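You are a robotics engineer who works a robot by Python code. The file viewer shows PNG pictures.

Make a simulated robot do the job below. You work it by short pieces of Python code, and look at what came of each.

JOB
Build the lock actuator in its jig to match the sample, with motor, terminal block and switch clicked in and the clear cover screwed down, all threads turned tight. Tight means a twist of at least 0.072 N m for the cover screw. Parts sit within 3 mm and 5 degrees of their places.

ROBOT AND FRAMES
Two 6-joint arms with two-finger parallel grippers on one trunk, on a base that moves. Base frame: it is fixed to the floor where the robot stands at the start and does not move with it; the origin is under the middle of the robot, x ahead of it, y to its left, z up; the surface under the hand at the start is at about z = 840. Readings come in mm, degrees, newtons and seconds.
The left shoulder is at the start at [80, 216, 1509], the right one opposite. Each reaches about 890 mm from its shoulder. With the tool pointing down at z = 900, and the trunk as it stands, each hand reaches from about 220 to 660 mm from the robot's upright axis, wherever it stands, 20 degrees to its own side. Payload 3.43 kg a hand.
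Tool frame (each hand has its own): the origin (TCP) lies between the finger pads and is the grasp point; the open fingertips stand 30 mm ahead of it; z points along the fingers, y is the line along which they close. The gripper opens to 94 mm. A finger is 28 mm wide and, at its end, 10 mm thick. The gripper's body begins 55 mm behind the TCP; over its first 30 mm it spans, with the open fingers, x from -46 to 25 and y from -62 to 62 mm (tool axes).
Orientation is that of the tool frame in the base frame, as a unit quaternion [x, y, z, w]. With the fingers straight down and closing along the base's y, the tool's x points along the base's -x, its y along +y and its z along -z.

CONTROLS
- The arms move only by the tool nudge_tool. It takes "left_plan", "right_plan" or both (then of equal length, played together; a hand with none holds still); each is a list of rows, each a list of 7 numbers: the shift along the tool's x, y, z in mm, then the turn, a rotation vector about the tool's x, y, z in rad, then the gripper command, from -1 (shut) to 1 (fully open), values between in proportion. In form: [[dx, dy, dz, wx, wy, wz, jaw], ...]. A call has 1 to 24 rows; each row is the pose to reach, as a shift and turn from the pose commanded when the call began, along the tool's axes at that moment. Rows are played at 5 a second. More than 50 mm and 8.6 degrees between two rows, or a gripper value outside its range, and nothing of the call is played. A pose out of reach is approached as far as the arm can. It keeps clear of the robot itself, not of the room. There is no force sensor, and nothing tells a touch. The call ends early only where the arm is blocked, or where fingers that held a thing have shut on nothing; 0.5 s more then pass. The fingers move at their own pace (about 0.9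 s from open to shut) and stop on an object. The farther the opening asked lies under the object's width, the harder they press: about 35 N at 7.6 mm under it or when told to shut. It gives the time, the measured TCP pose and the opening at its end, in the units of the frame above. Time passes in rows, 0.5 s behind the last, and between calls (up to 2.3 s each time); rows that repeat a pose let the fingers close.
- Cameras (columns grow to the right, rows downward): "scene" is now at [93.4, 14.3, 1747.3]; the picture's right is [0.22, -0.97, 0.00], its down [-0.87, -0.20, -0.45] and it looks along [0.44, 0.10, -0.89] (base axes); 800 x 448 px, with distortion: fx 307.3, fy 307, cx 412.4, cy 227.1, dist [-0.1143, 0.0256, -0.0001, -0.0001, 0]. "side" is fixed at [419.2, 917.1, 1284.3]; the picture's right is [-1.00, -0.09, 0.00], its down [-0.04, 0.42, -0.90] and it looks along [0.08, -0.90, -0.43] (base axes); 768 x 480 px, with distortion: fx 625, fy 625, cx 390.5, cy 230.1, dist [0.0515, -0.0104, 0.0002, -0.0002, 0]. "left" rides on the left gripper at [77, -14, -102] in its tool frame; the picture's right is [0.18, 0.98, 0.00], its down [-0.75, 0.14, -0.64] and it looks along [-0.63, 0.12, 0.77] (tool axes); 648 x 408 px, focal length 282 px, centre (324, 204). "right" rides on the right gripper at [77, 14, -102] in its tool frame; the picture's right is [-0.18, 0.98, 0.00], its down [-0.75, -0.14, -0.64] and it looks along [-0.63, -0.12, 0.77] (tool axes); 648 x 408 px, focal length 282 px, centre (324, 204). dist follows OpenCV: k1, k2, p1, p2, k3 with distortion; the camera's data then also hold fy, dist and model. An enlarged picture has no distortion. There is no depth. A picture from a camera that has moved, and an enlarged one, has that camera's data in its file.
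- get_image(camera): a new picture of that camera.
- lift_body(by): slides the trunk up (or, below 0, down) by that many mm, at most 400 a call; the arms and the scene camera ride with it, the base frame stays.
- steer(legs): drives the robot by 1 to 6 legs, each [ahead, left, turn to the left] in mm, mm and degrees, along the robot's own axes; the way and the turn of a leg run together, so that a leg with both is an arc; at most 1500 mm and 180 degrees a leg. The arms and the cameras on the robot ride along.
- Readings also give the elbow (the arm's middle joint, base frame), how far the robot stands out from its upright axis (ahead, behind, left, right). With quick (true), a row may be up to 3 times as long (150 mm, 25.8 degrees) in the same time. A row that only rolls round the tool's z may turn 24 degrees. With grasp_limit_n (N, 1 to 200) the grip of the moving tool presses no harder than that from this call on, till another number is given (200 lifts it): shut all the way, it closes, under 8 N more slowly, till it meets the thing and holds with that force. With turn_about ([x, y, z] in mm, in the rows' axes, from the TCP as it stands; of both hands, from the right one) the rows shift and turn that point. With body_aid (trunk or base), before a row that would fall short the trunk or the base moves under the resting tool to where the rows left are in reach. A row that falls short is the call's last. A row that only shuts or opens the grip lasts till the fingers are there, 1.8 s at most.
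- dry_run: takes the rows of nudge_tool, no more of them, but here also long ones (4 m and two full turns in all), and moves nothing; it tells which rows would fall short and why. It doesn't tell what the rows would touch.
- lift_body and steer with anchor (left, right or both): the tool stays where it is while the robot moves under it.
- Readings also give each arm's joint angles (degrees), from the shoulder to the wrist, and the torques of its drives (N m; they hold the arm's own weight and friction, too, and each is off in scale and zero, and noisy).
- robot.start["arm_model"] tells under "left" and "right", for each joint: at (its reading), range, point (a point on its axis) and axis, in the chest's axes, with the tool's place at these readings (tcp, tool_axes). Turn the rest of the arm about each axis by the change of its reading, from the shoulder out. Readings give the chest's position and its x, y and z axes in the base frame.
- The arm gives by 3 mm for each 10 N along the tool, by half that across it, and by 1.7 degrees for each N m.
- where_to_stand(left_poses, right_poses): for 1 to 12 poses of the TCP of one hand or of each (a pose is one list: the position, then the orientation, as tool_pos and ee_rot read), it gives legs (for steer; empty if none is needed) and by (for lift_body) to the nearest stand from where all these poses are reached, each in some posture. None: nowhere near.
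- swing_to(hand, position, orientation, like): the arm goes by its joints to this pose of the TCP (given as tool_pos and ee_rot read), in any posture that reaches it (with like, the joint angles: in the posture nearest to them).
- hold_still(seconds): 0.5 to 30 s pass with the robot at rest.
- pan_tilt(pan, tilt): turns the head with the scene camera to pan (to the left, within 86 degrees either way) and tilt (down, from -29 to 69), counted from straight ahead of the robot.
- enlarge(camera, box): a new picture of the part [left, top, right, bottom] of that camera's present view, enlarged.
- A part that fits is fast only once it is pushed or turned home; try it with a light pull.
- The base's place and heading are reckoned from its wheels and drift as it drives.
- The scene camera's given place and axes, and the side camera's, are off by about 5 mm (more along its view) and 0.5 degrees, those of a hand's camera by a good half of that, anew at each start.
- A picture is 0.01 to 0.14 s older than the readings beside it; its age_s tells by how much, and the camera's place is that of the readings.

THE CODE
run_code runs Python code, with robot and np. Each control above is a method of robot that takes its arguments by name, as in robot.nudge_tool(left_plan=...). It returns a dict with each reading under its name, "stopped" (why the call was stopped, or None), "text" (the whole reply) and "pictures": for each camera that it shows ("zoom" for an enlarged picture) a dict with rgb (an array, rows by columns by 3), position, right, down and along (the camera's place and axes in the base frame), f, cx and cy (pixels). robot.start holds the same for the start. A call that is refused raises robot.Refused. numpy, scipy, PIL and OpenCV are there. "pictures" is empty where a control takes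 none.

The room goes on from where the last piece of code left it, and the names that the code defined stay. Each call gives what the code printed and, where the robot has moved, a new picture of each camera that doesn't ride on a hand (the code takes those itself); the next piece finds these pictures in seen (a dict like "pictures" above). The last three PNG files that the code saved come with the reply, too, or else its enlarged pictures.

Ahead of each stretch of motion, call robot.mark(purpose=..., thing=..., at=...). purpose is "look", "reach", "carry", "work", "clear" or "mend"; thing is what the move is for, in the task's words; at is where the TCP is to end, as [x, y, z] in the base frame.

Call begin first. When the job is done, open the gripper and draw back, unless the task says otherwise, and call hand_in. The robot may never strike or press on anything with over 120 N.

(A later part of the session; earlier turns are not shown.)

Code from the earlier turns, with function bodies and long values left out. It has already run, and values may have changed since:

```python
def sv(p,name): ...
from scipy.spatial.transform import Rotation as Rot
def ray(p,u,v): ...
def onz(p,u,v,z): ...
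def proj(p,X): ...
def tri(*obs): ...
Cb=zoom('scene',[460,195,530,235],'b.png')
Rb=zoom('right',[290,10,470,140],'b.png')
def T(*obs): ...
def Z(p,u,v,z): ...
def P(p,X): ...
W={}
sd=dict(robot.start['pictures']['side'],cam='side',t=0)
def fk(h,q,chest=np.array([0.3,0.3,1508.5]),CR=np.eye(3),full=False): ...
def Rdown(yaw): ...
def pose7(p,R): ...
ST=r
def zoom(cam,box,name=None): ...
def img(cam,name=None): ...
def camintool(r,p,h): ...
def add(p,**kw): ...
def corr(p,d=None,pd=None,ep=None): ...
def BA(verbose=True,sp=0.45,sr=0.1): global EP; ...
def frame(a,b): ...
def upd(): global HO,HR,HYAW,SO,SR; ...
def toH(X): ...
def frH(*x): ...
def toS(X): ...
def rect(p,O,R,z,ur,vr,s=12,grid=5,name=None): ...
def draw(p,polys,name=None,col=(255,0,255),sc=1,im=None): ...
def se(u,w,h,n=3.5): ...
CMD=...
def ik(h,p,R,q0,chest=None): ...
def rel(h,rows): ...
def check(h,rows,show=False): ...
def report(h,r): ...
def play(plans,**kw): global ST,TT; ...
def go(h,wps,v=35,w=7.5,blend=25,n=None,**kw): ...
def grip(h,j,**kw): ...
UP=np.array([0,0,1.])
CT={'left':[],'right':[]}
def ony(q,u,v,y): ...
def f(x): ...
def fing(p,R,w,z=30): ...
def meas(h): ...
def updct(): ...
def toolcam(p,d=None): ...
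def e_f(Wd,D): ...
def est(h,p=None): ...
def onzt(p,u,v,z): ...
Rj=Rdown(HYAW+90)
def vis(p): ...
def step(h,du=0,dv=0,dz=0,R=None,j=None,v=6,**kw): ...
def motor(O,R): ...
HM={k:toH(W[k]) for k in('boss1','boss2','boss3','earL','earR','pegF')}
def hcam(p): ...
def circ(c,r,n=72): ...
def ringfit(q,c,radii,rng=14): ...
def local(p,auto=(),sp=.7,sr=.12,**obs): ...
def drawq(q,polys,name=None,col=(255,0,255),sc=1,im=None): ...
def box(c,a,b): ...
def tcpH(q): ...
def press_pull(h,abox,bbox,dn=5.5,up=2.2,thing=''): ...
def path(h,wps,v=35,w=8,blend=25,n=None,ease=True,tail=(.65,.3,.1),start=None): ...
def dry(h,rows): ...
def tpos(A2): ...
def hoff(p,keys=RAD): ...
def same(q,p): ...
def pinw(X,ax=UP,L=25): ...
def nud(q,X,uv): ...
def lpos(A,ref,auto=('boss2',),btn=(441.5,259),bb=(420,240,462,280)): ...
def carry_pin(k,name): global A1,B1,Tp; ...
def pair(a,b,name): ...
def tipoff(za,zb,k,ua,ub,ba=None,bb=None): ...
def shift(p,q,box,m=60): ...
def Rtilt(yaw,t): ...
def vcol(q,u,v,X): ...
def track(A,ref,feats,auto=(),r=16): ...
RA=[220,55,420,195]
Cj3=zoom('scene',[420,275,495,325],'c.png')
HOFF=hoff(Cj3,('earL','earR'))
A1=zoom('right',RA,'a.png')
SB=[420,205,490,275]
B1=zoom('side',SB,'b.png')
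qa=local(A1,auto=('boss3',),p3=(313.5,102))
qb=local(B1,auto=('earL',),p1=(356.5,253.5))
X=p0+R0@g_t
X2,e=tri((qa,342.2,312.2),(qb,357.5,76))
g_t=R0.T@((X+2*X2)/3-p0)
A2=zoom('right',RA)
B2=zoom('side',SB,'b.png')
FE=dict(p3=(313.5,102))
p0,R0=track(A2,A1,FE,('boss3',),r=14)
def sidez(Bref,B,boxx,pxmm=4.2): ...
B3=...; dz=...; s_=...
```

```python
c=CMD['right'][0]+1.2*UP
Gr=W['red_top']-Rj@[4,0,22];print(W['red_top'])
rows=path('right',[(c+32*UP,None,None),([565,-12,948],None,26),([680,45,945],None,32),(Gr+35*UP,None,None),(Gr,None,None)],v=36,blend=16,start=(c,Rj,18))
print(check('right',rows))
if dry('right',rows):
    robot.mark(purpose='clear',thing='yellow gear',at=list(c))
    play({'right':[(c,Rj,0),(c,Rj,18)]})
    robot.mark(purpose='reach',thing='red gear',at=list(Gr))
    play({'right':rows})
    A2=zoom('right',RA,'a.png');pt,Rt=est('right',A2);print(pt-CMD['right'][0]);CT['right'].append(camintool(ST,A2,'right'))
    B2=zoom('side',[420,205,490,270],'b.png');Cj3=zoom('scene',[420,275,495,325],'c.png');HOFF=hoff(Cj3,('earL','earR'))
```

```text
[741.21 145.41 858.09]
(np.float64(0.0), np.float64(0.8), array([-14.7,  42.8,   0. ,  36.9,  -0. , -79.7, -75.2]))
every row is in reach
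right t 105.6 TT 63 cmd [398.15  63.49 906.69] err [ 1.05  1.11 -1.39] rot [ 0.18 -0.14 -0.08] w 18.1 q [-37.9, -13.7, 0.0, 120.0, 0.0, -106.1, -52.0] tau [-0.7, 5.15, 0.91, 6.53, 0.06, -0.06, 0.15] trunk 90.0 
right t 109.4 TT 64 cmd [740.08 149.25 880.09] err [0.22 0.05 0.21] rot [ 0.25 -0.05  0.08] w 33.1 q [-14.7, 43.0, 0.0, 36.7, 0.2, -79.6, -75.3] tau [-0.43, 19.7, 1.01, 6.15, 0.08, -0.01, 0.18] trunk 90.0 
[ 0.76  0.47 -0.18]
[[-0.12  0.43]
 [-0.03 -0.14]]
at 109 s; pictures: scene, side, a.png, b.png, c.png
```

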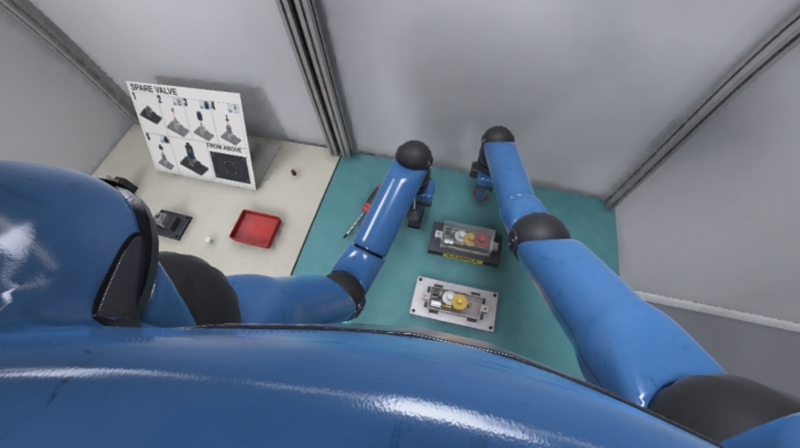

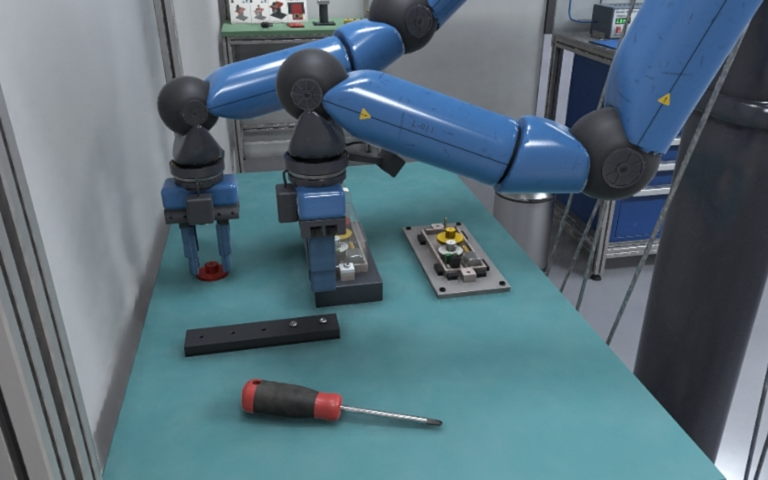

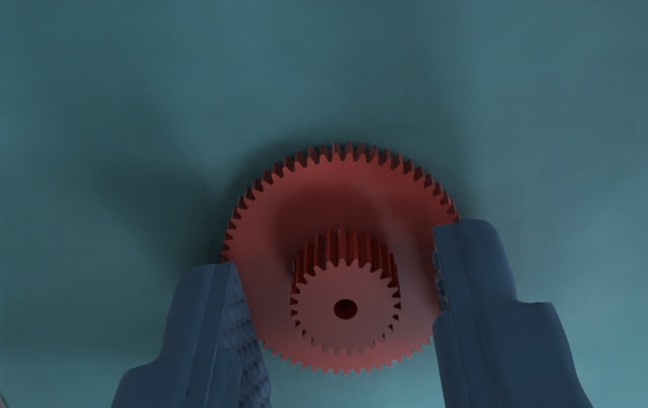

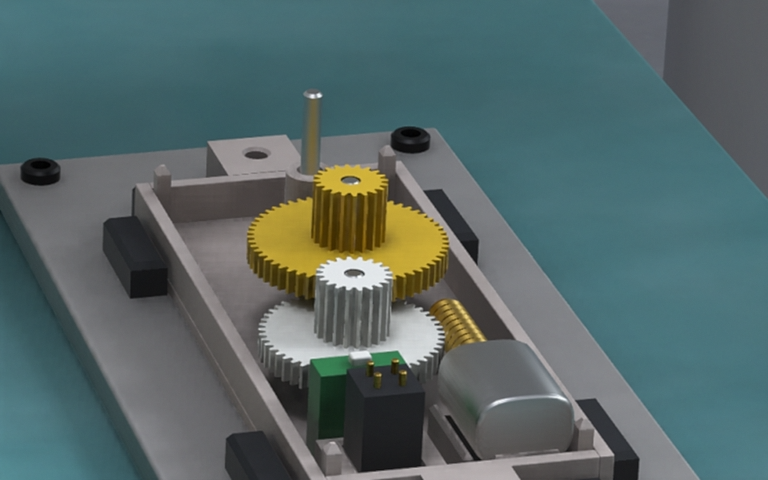

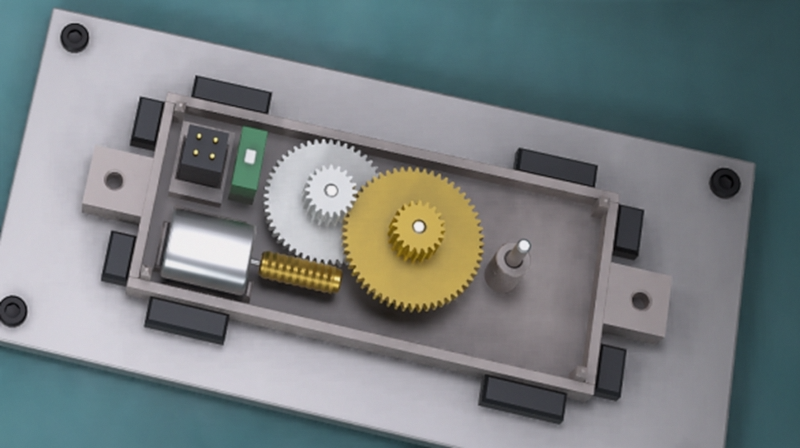

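```python
print('yel top',toH(T((B2,351,180),(Cj3,419,226.5))[0])-HOFF,'p3',toH(T((B2,313,91.5),(Cj3,524.5,245.5))[0])-HOFF)
X=Z(A2,345.5,309,857.8);g0=Rt.T@(X-pt);print(g0)
grip('right',0)
A3=zoom('right',RA,'c.png');GB=(322,286,368,332);s_=shift(A2,A3,GB);print(s_);guv=(345.5+s_[0],309+s_[1])
g_t=onzt(A3,*guv,g0[2]);print(g_t)
Tg=frH(*(HM['p3']+HOFF+[0.6,-.4,17]))-Rj@g_t
robot.mark(purpose='carry',thing='red gear',at=list(Tg-18*UP))
c=CMD['right'][0]
go('right',[(c+30*UP,None,None),([685,35,945],None,None),([575,-25,948],None,None),(Tg+[30,-10,15],None,None),(Tg+13*UP,None,None),(Tg+4*UP,None,None)],v=32,blend=9)
RA2=[220,20,420,190]
A1=zoom('right',RA2,'a.png');SB=[415,195,485,275];B1=zoom('side',SB);CT['right'].append(camintool(ST,A1,'right'));updct()
SZ=[420,198,475,248];zb=zoom('side',SZ,'b.png')
pt,Rt=est('right',A1);print(HR.T@(pt-CMD['right'][0]),shift(A3,zoom('right',RA),GB))
```

```text
yel top [ 9.56  0.26 25.05] p3 [39.03 -0.1  31.94]
[ 5.39  0.3  22.09]
right t 110.4 TT 65 cmd [740.08 149.25 880.09] err [ 0.02 -0.05 -0.19] rot [ 0.25 -0.05  0.08] w 15.8 q [-14.7, 43.0, 0.0, 36.6, 0.2, -79.5, -75.3] tau [-0.55, 19.36, 0.97, 5.93, 0.06, 0.04, 0.14] trunk 90.0 
[-3.75  1.37  0.88]
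[ 5.33  0.29 22.09]
right t 114.4 TT 66 cmd [406.44  36.01 935.52] err [0.46 1.09 0.18] rot [0.32 0.05 0.08] w 15.8 q [-32.7, -15.4, 0.0, 126.8, 0.2, -111.2, -57.2] tau [-0.24, 4.2, 1.21, 5.98, 0.1, 0.14, 0.18] trunk 90.0 
[-1.34  0.67 -0.15] [-0.01  0.12  0.84]
at 114 s; pictures: scene, side, c.png, a.png, b.png
```

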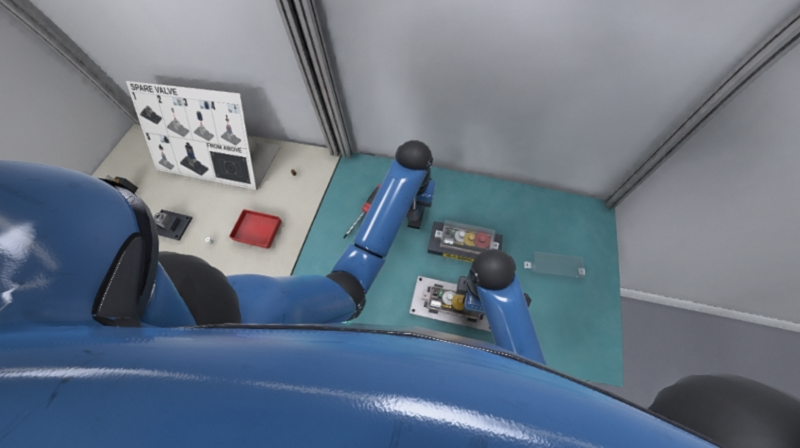

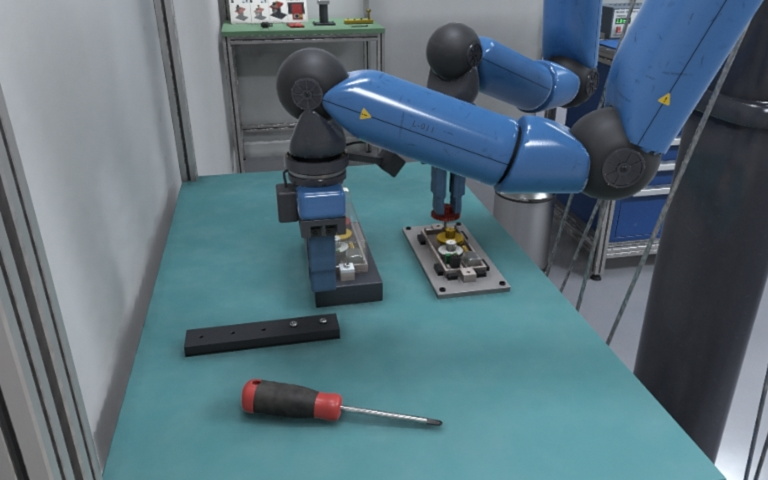

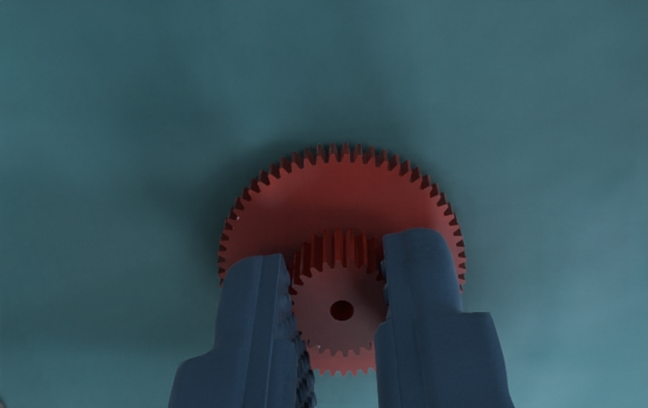

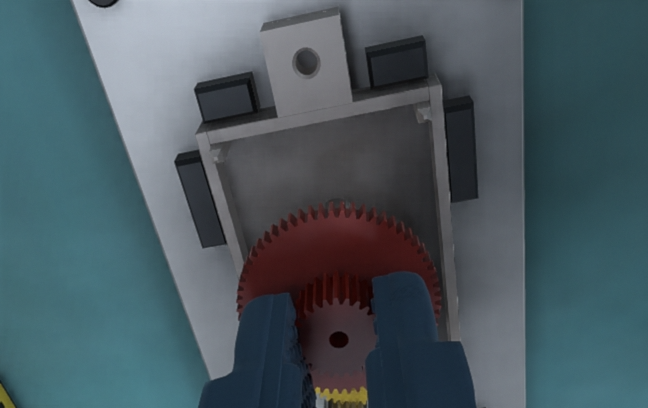

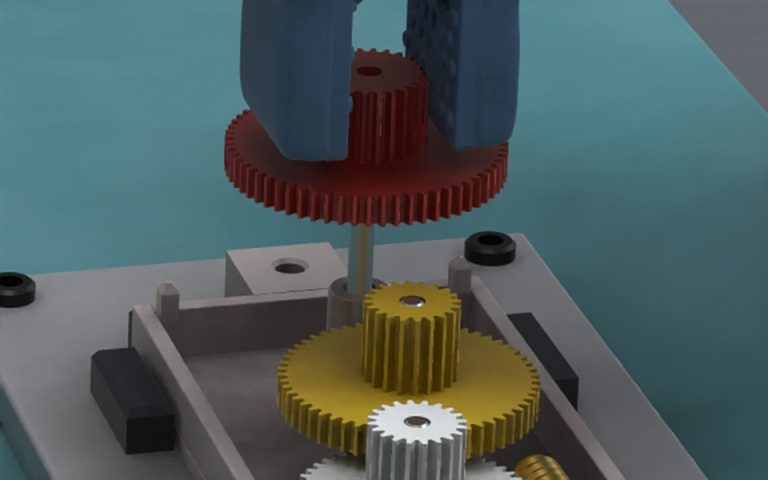

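```python
qa=local(A1,auto=('earR',));qb=local(zb,auto=('earR',))
p0,R0=tcpH(qa);X=p0+R0@g_t;print('top',X-HM['p3'])
X2,e=tri((qa,338.5,339.5),(qb,369,71));o=X2-HM['p3']-[.1,-.1,0];print(o,e)
step('right',-o[0]*.75,-o[1]*.75,-(o[2]-17-.7),v=3)
A2=zoom('right',RA2);zb2=zoom('side',SZ,'b.png')
s_=shift(zb,zb2,(350,45,440,120));qa=local(A2,auto=('earR',));X2,e=tri((qa,338.5,339.5),(qb,369+s_[0],71+s_[1]));o=X2-HM['p3']-[.1,-.1,0];print(s_,o,e)
```

```text
local right [ 0.06  0.3   0.01  0.03 -0.01 -0.01] res [-0.07  0.  ] {'earR': [306.5, 63.5]}
 local side [ 0.15  0.37  0.08  0.   -0.    0.  ] res [-0.07 -0.02] {'earR': [290.0, 265.7]}
top [-0.91  0.48 20.42]
[-0.87  0.49 20.74] [0.17, 0.17]
right t 115.2 TT 67 cmd [406.28  35.28 932.48] err [ 0.02  0.62 -0.08] rot [ 0.25 -0.05  0.08] w 15.8 q [-32.5, -15.7, 0.0, 126.5, 0.2, -110.6, -57.4] tau [-0.21, 4.52, 1.39, 5.8, 0.07, 0.14, 0.23] trunk 90.0 
 local right [ 0.46  0.35 -0.06  0.03 -0.04 -0.01] res [-0.1  -0.08] {'earR': [305.1, 73.9]}
[-0.07 12.7   0.99] [ 0.44 -0.02 17.96] [0.15, 0.15]
at 115 s; pictures: scene, side, b.png
```

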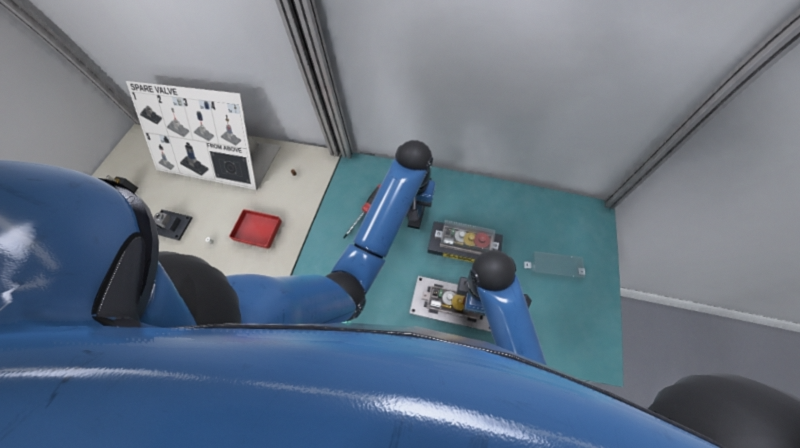

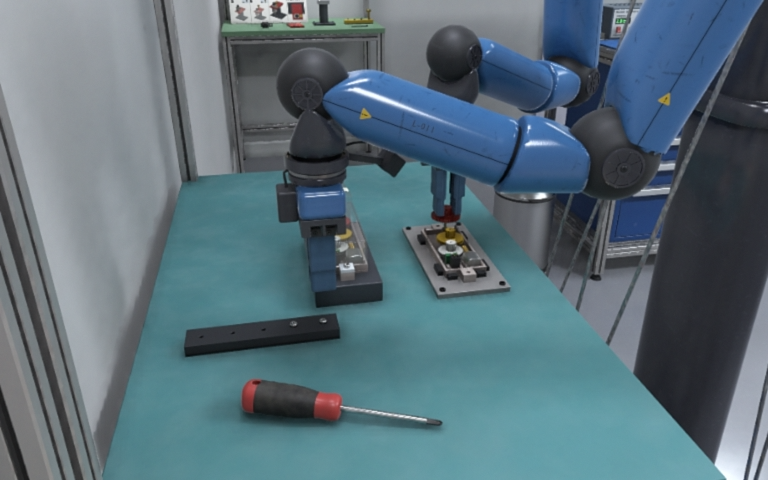

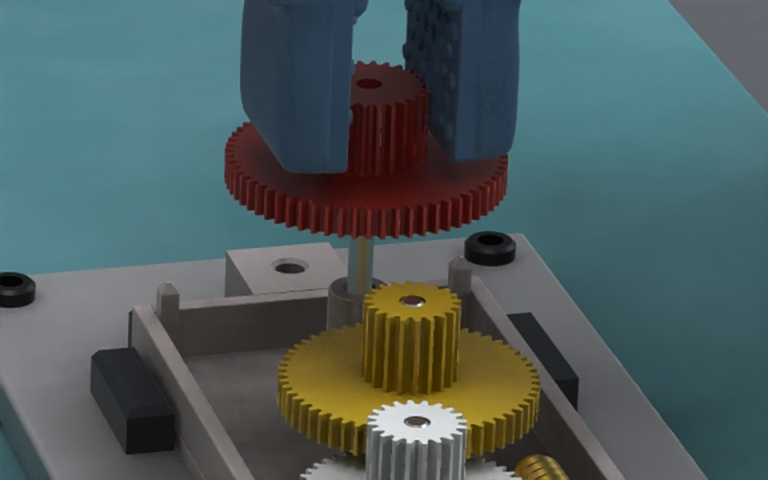

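```python
step('right',-.35,0,-5,v=3)
zb3=zoom('side',SZ,'b.png');s_=shift(zb2,zb3,(440,110,525,200),m=130);print(s_,s_[1]/5.8)
if s_[1]/5.8>3.3:
    step('right',0,0,-7,v=3)
    zb3=zoom('side',SZ,'b.png');s_=shift(zb2,zb3,(350,60,440,130),m=130);print(s_,s_[1]/5.8)
    if s_[1]/5.8>10:
        step('right',0,0,-7.8,v=3)
        zb3=zoom('side',SZ,'b.png');s_=shift(zb2,zb3,(350,60,440,130),m=130);print(s_,s_[1]/5.8)
Cv=zoom('scene',[518,243,594,288],'a.png')
```

```text
right t 116.2 TT 68 cmd [406.18  35.62 927.48] err [ 0.52  0.28 -0.08] rot [ 0.25 -0.05  0.08] w 15.8 q [-32.5, -16.0, 0.0, 125.8, 0.2, -109.6, -57.4] tau [-0.68, 4.37, 1.56, 7.04, 0.03, 0.09, 0.25] trunk 90.0 
[-1.98 28.28  0.99] 4.87593369751141
right t 117.3 TT 69 cmd [406.18  35.62 920.48] err [ 1.12  0.68 -1.08] rot [ 0.25 -0.05  0.08] w 15.8 q [-32.5, -16.2, 0.0, 124.6, 0.2, -108.2, -57.4] tau [-0.44, 3.96, 1.16, 5.9, -0.02, 0.17, 0.24] trunk 90.0 
[-2.41 71.15  0.97] 12.26759961709894
right t 118.4 TT 70 cmd [406.18  35.62 912.68] err [-0.08  0.48  1.32] rot [ 0.14 -0.39  0.08] w 15.8 q [-32.8, -16.6, 0.0, 123.7, -0.1, -106.8, -57.2] tau [-1.69, 3.41, 0.98, 4.06, 0.61, -0.19, 0.19] trunk 90.0 
[ -2.36 107.23   0.82] 18.488718353468798
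at 118 s; pictures: scene, side, b.png, a.png
```

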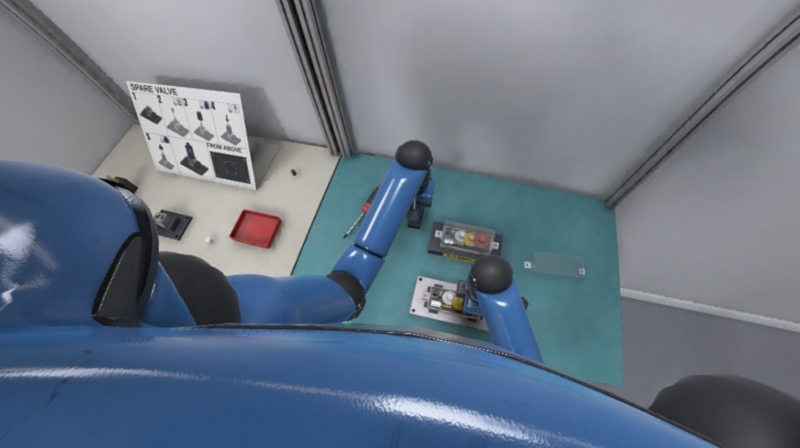

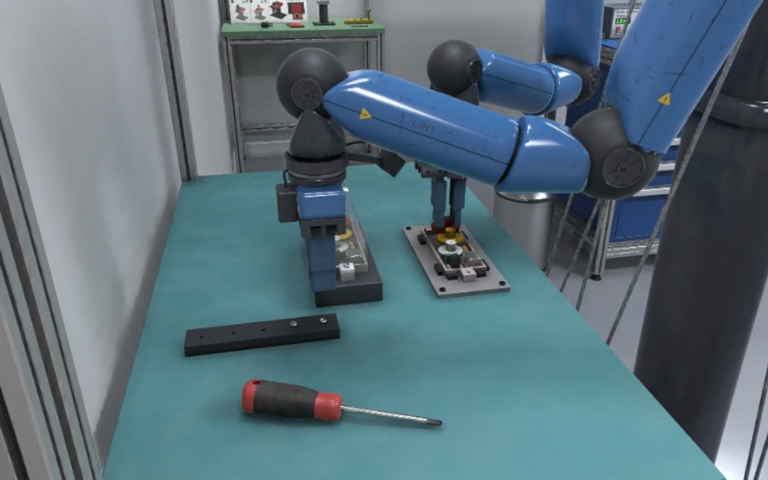

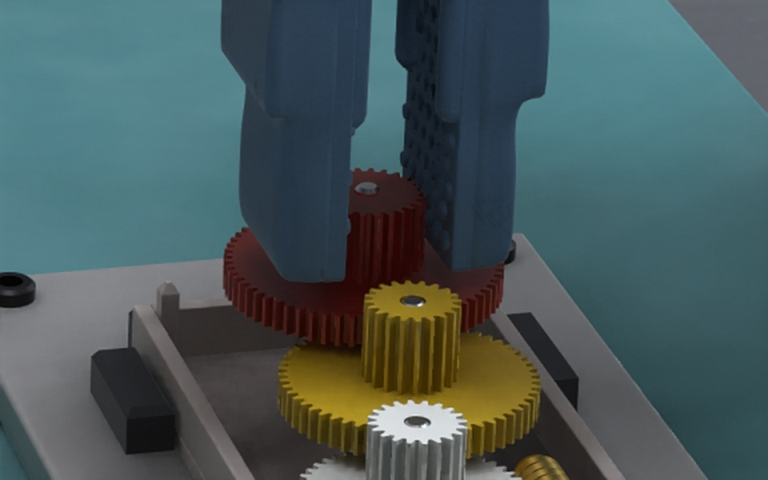

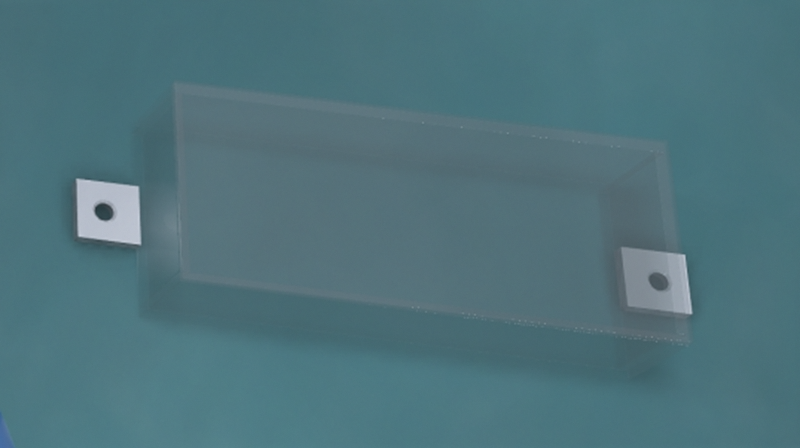

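```python
cl=T((Cv,104,211),(Cb,121,289),(Rb,510,83));cr=T((Cv,659,281.5),(Cb,629,214.5),(Rb,136.5,318));print(cl,cr)
CO,CRr=frame(cl[0],cr[0]);cy=np.degrees(np.arctan2(CRr[1,1],CRr[0,1]));print(CO,cy,np.linalg.norm(cl[0]-cr[0]))
for a,b,c_ in zip([(174,83),(668,143),(690,343),(180,278)],[(149,147),(599,83),(660,256),(196,322)],[(537,203),(198,396),(115,270),(479,31)]):
    X,e=T((Cv,*a),(Cb,*b),(Rb,*c_));print(CRr.T@(X-CO),X[2],e)
```

```text
(array([593.04, -64.52, 844.86]), [0.28, 0.3, 0.06]) (array([ 650.13, -211.15,  846.3 ]), [0.4, 0.37, 0.25])
[ 621.59 -137.84  845.58] 21.271655959367774 157.35071377020577
[-68.31  29.79  30.95] 876.5283780402538 [0.47, 0.39, 0.73]
[67.76 28.33 34.53] 880.1135148523017 [0.25, 0.42, 0.37]
[ 68.85 -29.54  31.51] 877.094920246425 [0.12, 0.19, 0.23]
[-68.48 -29.1   29.65] 875.2286270355016 [0.25, 0.44, 0.21]
at 118 s; pictures: none, as the robot has not moved
```

```python
c=CMD['right'][0]+1.0*UP+HR@[0,.3,0]
Rc=Rdown(cy+90);Gc=np.r_[CO[:2]+[.5,-.4],886.5]
rows=path('right',[(c+26*UP,None,None),([520,-60,942],None,60),(Gc+40*UP,Rc,76),(Gc,None,None)],v=34,blend=14,start=(c,Rj,22))
print(check('right',rows))
robot.mark(purpose='clear',thing='red gear',at=list(c))
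play({'right':[(c,Rj,0),(c,Rj,22)]})
robot.mark(purpose='reach',thing='clear cover',at=list(Gc))
play({'right':rows})
RC=[150,0,500,280]
A2=zoom('right',RC,'a.png');pt,Rt=est('right',A2);print(pt-CMD['right'][0]);CT['right'].append(camintool(ST,A2,'right'))
B2=zoom('side',[420,205,490,270],'b.png');Cj3=zoom('scene',[420,275,495,325],'c.png');HOFF=hoff(Cj3,('earL','earR'))
```

```text
(np.float64(0.0), np.float64(1.7), array([  14.6,    3.6,    0. ,   98.8,   -0. , -102.4, -109.4]))
right t 119.2 TT 71 cmd [406.47  35.71 913.68] err [-1.37 -0.21 -1.38] rot [ 0.28 -0.21  0.17] w 21.7 q [-32.6, -16.6, 0.0, 123.5, 0.0, -106.6, -57.3] tau [-0.03, 3.94, 1.34, 6.33, 0.09, 0.04, 0.22] trunk 90.0 
right t 122.3 TT 72 cmd [ 622.09 -138.24  886.5 ] err [-0.19 -0.56 -0.2 ] rot [ 0.16  0.03 -0.08] w 76.0 q [14.5, 3.7, 0.0, 98.9, 0.1, -102.6, -109.1] tau [-0.64, 10.2, 0.85, 6.42, -0.03, 0.2, 0.22] trunk 90.0 
[0.28 0.13 0.01]
[[-0.25  0.33]
 [ 0.01 -0.34]]
at 122 s; pictures: scene, side, a.png, b.png, c.png
```

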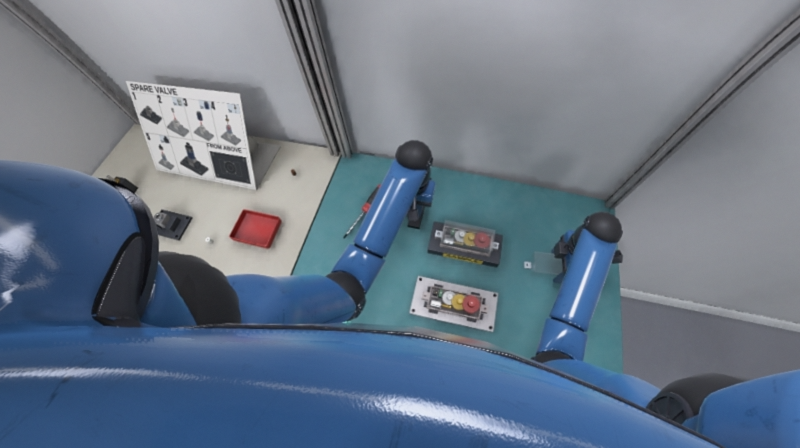

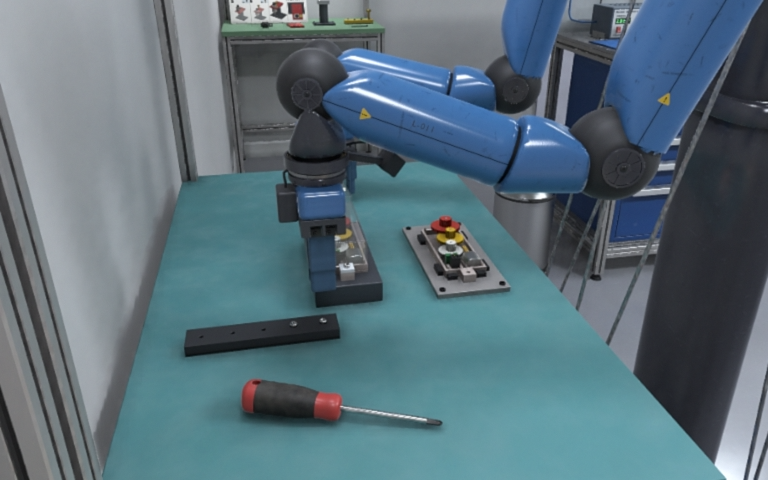

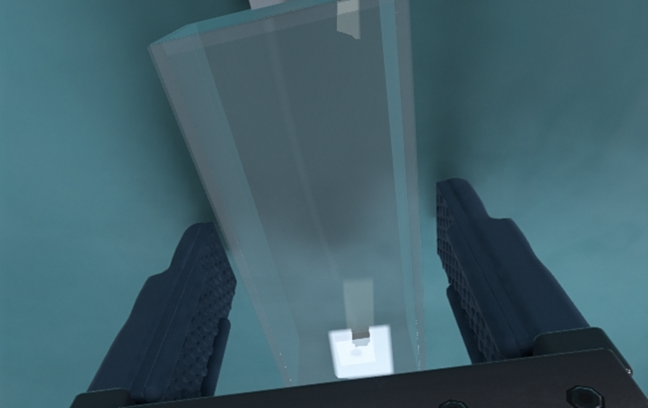

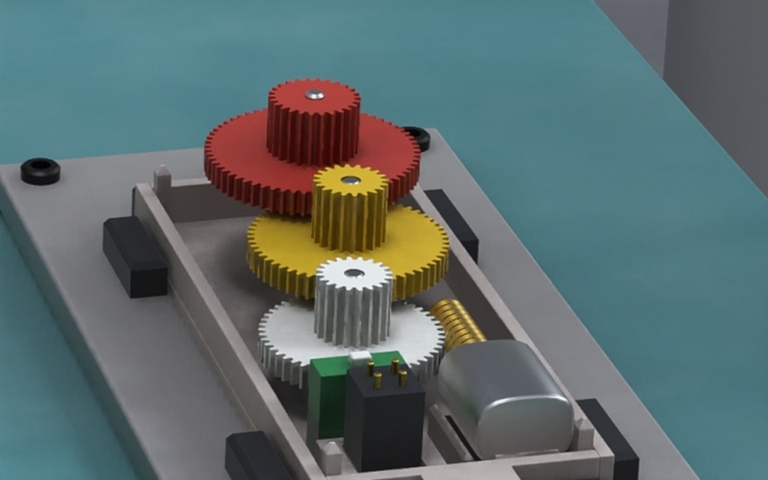

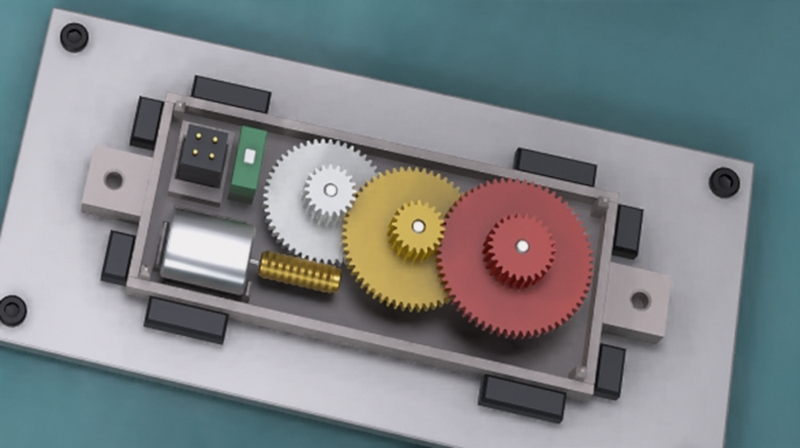

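```python
grip('right',0)
A3=zoom('right',RC,'c.png');pt,Rt=est('right',A3)
Tc=frH(*(HOFF+[.3,-.3,0]))+(pt[2]-840.6)*UP
robot.mark(purpose='carry',thing='clear cover',at=list(Tc))
c=CMD['right'][0];top=Tc.copy();top[2]=947
go('right',[(c+40*UP,None,None),([560,-90,947],None,None),([450,10,948],Rj,None),(top,None,None),(Tc+10.5*UP,None,None)],v=26,blend=7)
A1=zoom('right',RC,'a.png');SB=[410,200,505,285];B1=zoom('side',SB,'b.png');CT['right'].append(camintool(ST,A1,'right'));updct()
pt,Rt=est('right',A1);print(HR.T@(pt-CMD['right'][0]))
Cj4=zoom('scene',[410,275,495,325],'c.png')
```

```text
right t 123.5 TT 73 cmd [ 622.09 -138.24  886.5 ] err [ 0.31 -0.46  0.  ] rot [ 0.16  0.03 -0.08] w 59.4 q [14.5, 3.8, 0.0, 98.8, 0.2, -102.6, -109.1] tau [-0.16, 9.67, 1.3, 6.23, 0.04, 0.18, 0.22] trunk 90.0 
right t 127.5 TT 74 cmd [396.61  68.53 917.26] err [-0.71 -0.23  0.34] rot [0.   0.   0.17] w 59.4 q [-38.9, -13.0, 0.0, 121.5, -0.1, -108.4, -51.2] tau [-0.26, 4.47, 0.79, 6.42, 0.07, 0.1, 0.23] trunk 90.0 
[ 0.08 -0.86  0.27]
at 128 s; pictures: scene, side, a.png, b.png, c.png
```

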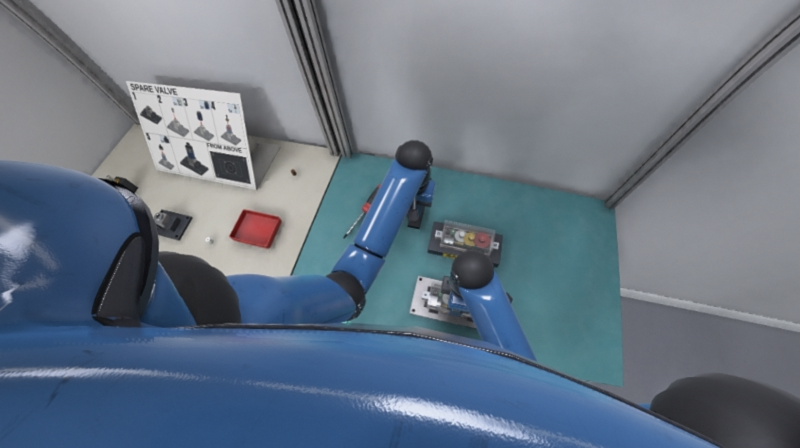

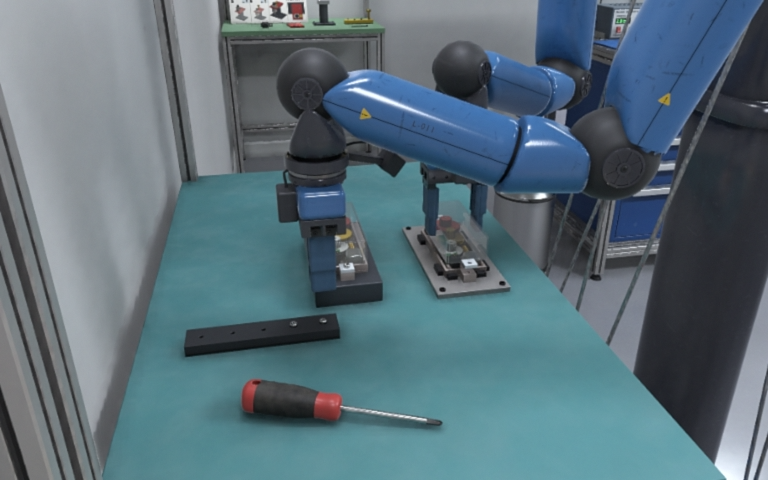

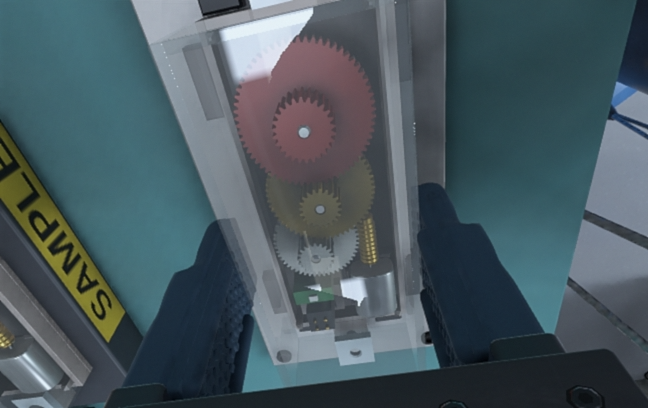

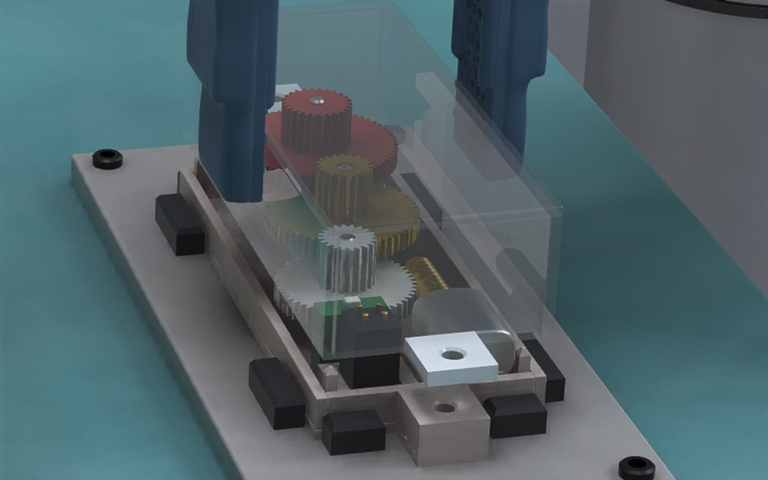

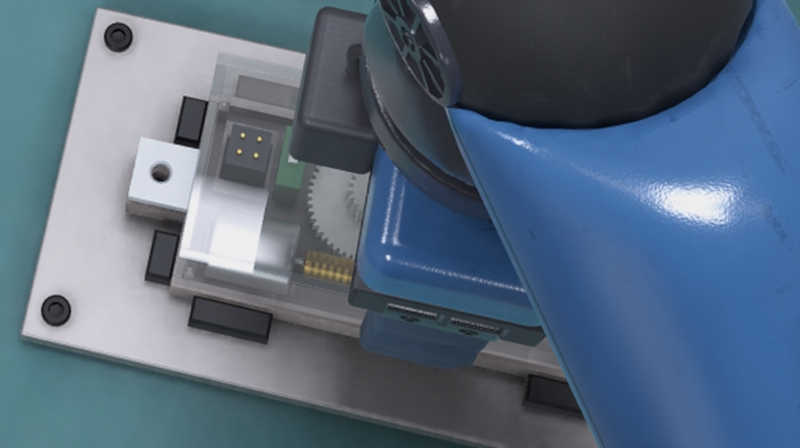

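```python
HM['tp']=np.array([-54.5,12.05,15.8])
qs=local(Cj4,tp=(249.5,145.3));qb=local(B1,auto=('earL',))
X,e=tri((qs,161,172),(qb,452.5,353));print(X-HM['earL'],e)
qa=local(A1,p3=(304,132),p2=(320,209.5),p1=(316.5,259));print(tri((qs,161,172),(qb,452.5,353),(qa,356,353)))
p0,R0=tcpH(qa);print(p0,Rot.from_matrix(R0@(HR.T@Rj).T).as_rotvec(degrees=True))
za=same(qa,zoom('right',[215,0,395,70]));zb=same(qb,zoom('side',[415,200,465,240]))
off=X-HM['earL'];zc=off[2]-4
def cov(o): return [box([o[0],o[1],zc],138,59.4),box([o[0],o[1],zc+36],138,59.4),box([o[0]+78,o[1],zc+4],18,18),circ([o[0]+79.06,o[1],zc+4],3)]
pair(drawq(za,cov(off)),za['rgb'],'a.png');pair(drawq(zb,cov(off)),zb['rgb'],'b.png');drawq(qb,cov(off),'c.png',sc=1.5);
```

```text
local scene [-0.14 -0.21 -0.06 -0.    0.   -0.  ] res [-0.06  0.05] {}
 local side [ 0.16  0.34  0.06 -0.   -0.    0.  ] res [-0.09 -0.02] {'earL': [445.5, 406.0]}
[ 0.65 -1.22 14.37] [0.02, 0.02]
 local right [-0.52  0.82 -0.07  0.05  0.01 -0.  ] res [-0.74  0.84  1.22 -0.89 -0.68  0.05] {}
(array([-78.2 ,  -1.28,  14.11]), [0.26, 0.16, 0.25])
[-0.09 -0.49 56.8 ] [0.13 0.03 0.23]
at 128 s; pictures: a.png, b.png, c.png
```

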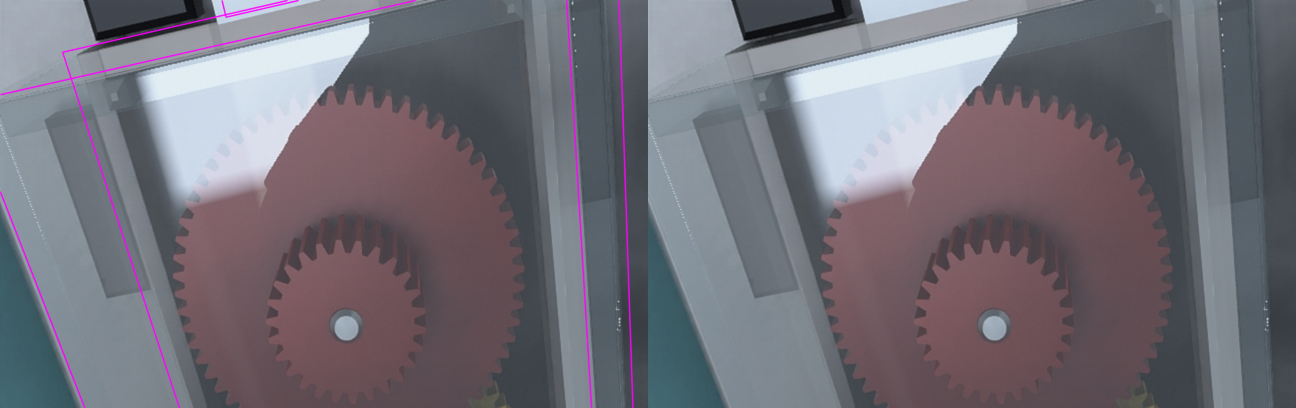

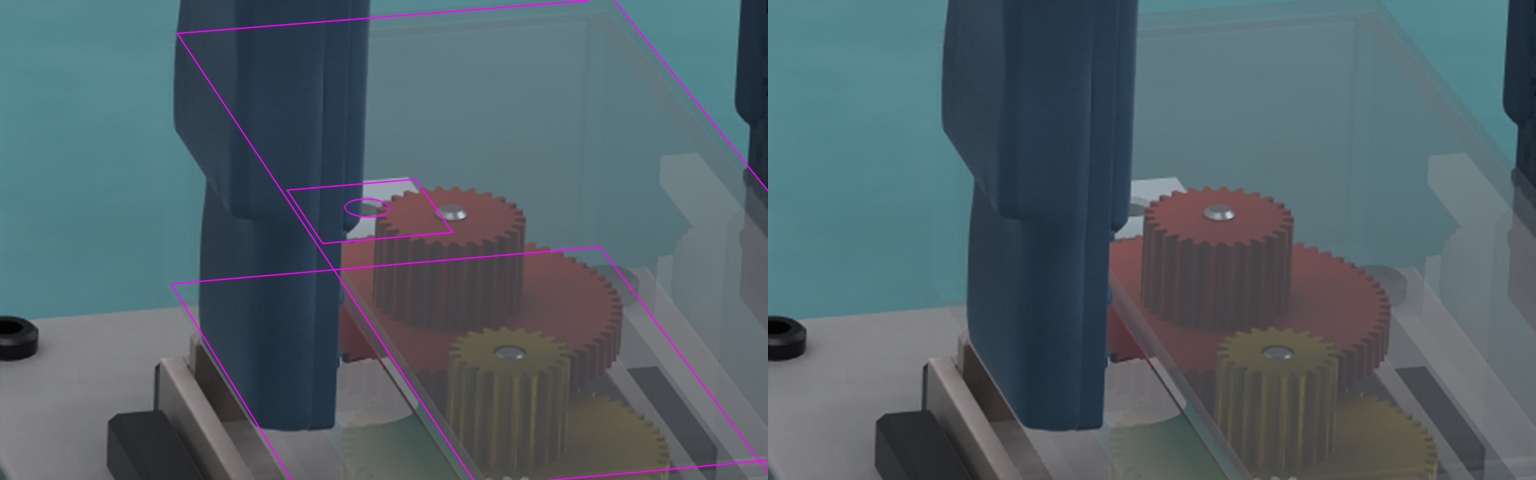

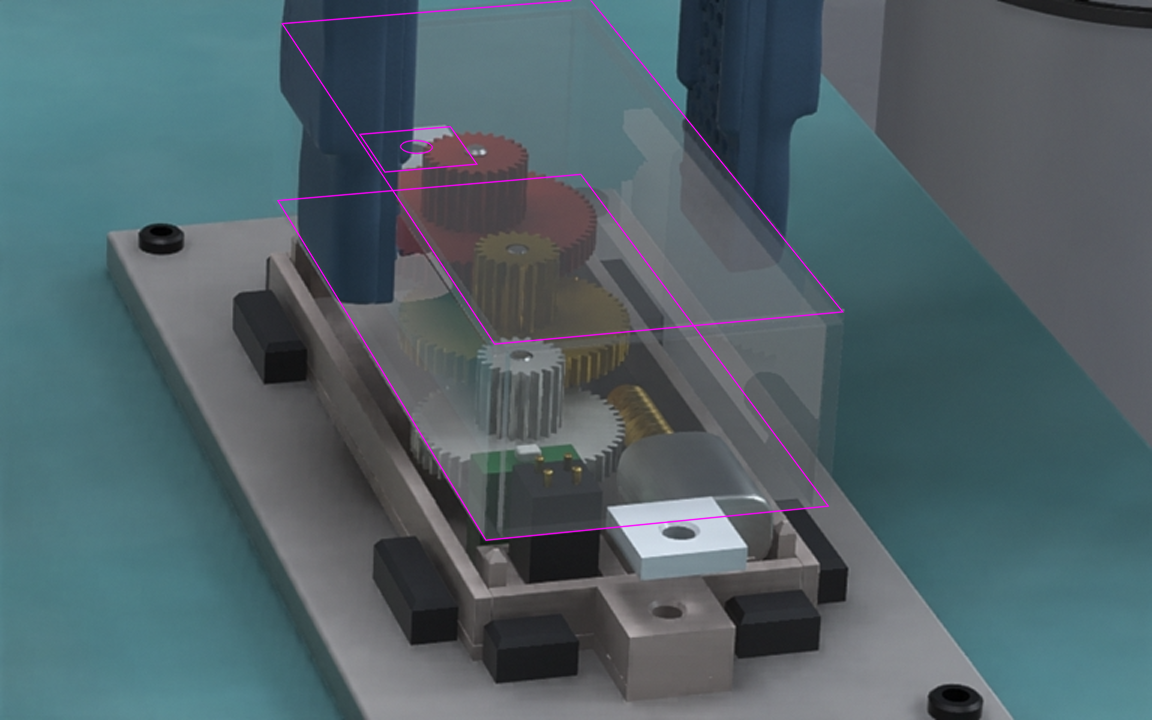

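```python
step('right',-.6,.4,-6.5,R=Rdown(HYAW+90-.25),v=3)
def covoff():
    global B2,C2
    B2=zoom('side',SB,'b.png');C2=zoom('scene',[410,275,495,325],'c.png')
    s1=shift(B1,B2,(415,338,490,375));s2=shift(Cj4,C2,(135,140,190,200))
    X,e=tri((local(C2,tp=tuple(np.array([249.5,145.3])+shift(Cj4,C2,(232,128,268,162))[:2])),161+s2[0],172+s2[1]),(qb,452.5+s1[0],353+s1[1]));print(X-HM['earL'],e,s1,s2);return X-HM['earL']
o=covoff()
if o[2]<9.2:
    step('right',-o[0]*.5,-o[1]*.5,-(o[2]-4)-2,v=3);o=covoff()
```

```text
right t 128.9 TT 75 cmd [396.83  69.22 910.76] err [ 0.27  0.18 -1.16] rot [ 0.02 -0.16 -0.  ] w 59.4 q [-38.9, -12.9, 0.0, 120.1, 0.0, -107.1, -50.7] tau [-0.09, 5.82, 1.0, 6.35, 0.11, 0.06, 0.25] trunk 90.0 
 local scene [-0.06 -0.55 -0.15 -0.   -0.   -0.  ] res [-0.05  0.16] {}
[-0.23  0.66  6.67] [0.11, 0.11] [-8.39 29.81  0.98] [-2.82 -0.95  0.98]
right t 129.6 TT 76 cmd [396.54  69.02 906.09] err [-0.24  1.08  0.91] rot [ 0.16  0.02 -0.09] w 59.4 q [-38.8, -13.2, 0.0, 119.7, 0.1, -106.4, -50.8] tau [-0.22, 5.15, 0.8, 5.7, 0.02, -0.05, 0.15] trunk 90.0 
 local scene [-0.19 -0.44 -0.12 -0.    0.    0.  ] res [-0.09  0.12] {}
[-0.12  0.11  4.  ] [0.11, 0.11] [-6.97 38.9   0.99] [-2.89  3.3   0.97]
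at 130 s; pictures: scene, side, b.png, c.png
```

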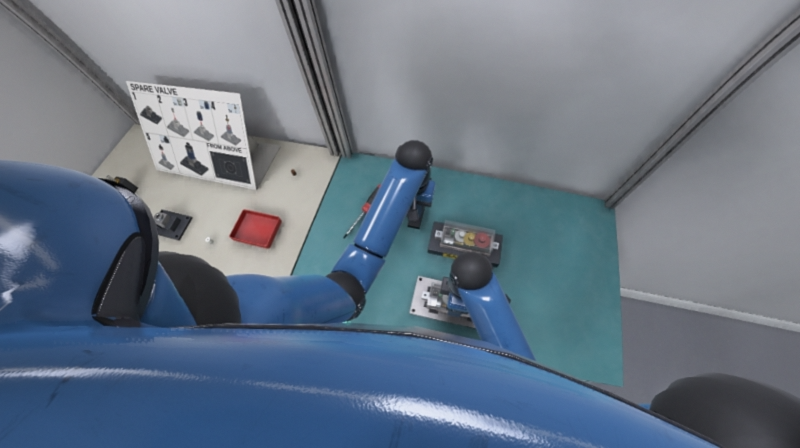

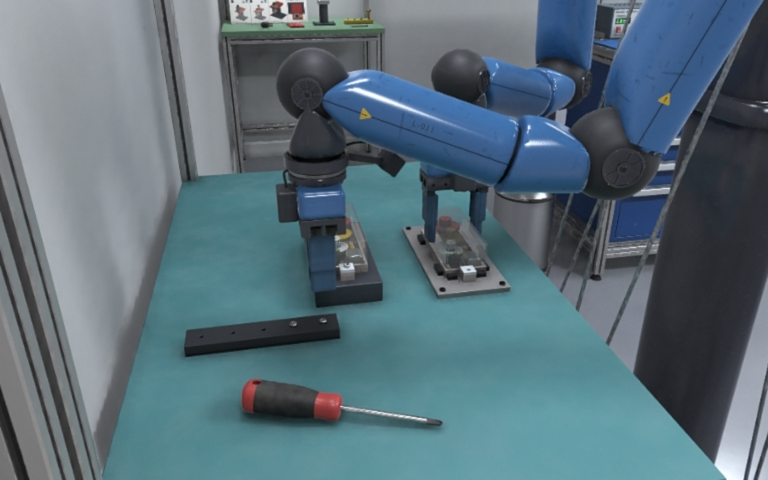

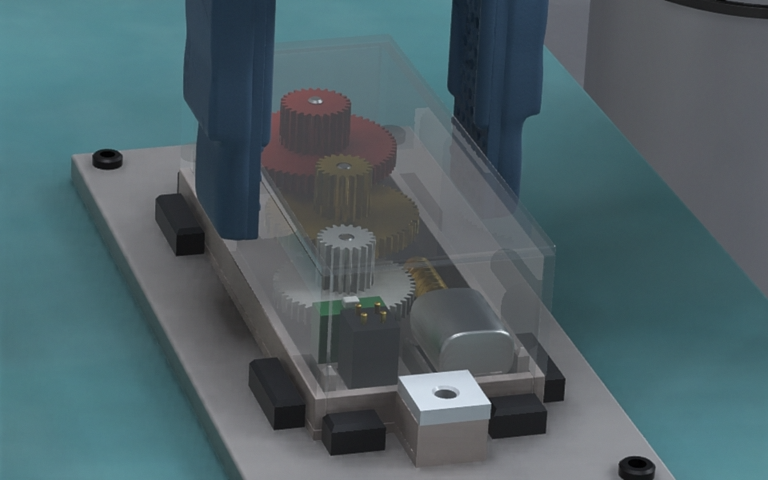

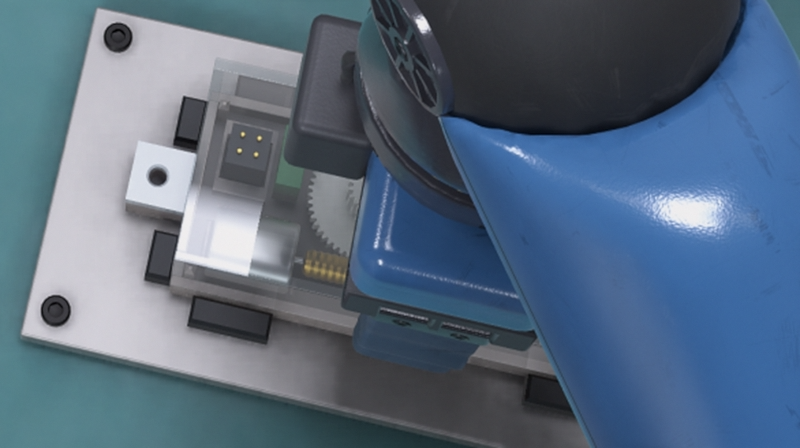

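```python
Lsc=zoom('left',[270,55,400,140],'a.png');u,v=P(sd,(W['h_scrA']+W['h_scrB'])/2);Ssc=zoom('side',[u-30,v-19,u+30,v+19],'b.png')
print(P(Lsc,[W['h_scrA'],W['h_scrB']]),P(Ssc,[W['h_scrA'],W['h_scrB']]))
Sd=zoom('side',[235,370,355,435],'c.png')
print(robot.dry_run(left_plan=[[0,0,0,0,0,0,0]]).keys(),robot.get_image(camera='left').keys())
```

```text
[[269.07 281.16]
 [226.09 509.56]] [[569.52 217.87]
 [195.43 262.07]]
dict_keys(['stopped', 'text', 'every row is in reach', 'pictures']) dict_keys(['stopped', 'text', 'taken', 'pictures'])
at 130 s; pictures: scene, side, a.png, b.png, c.png
```

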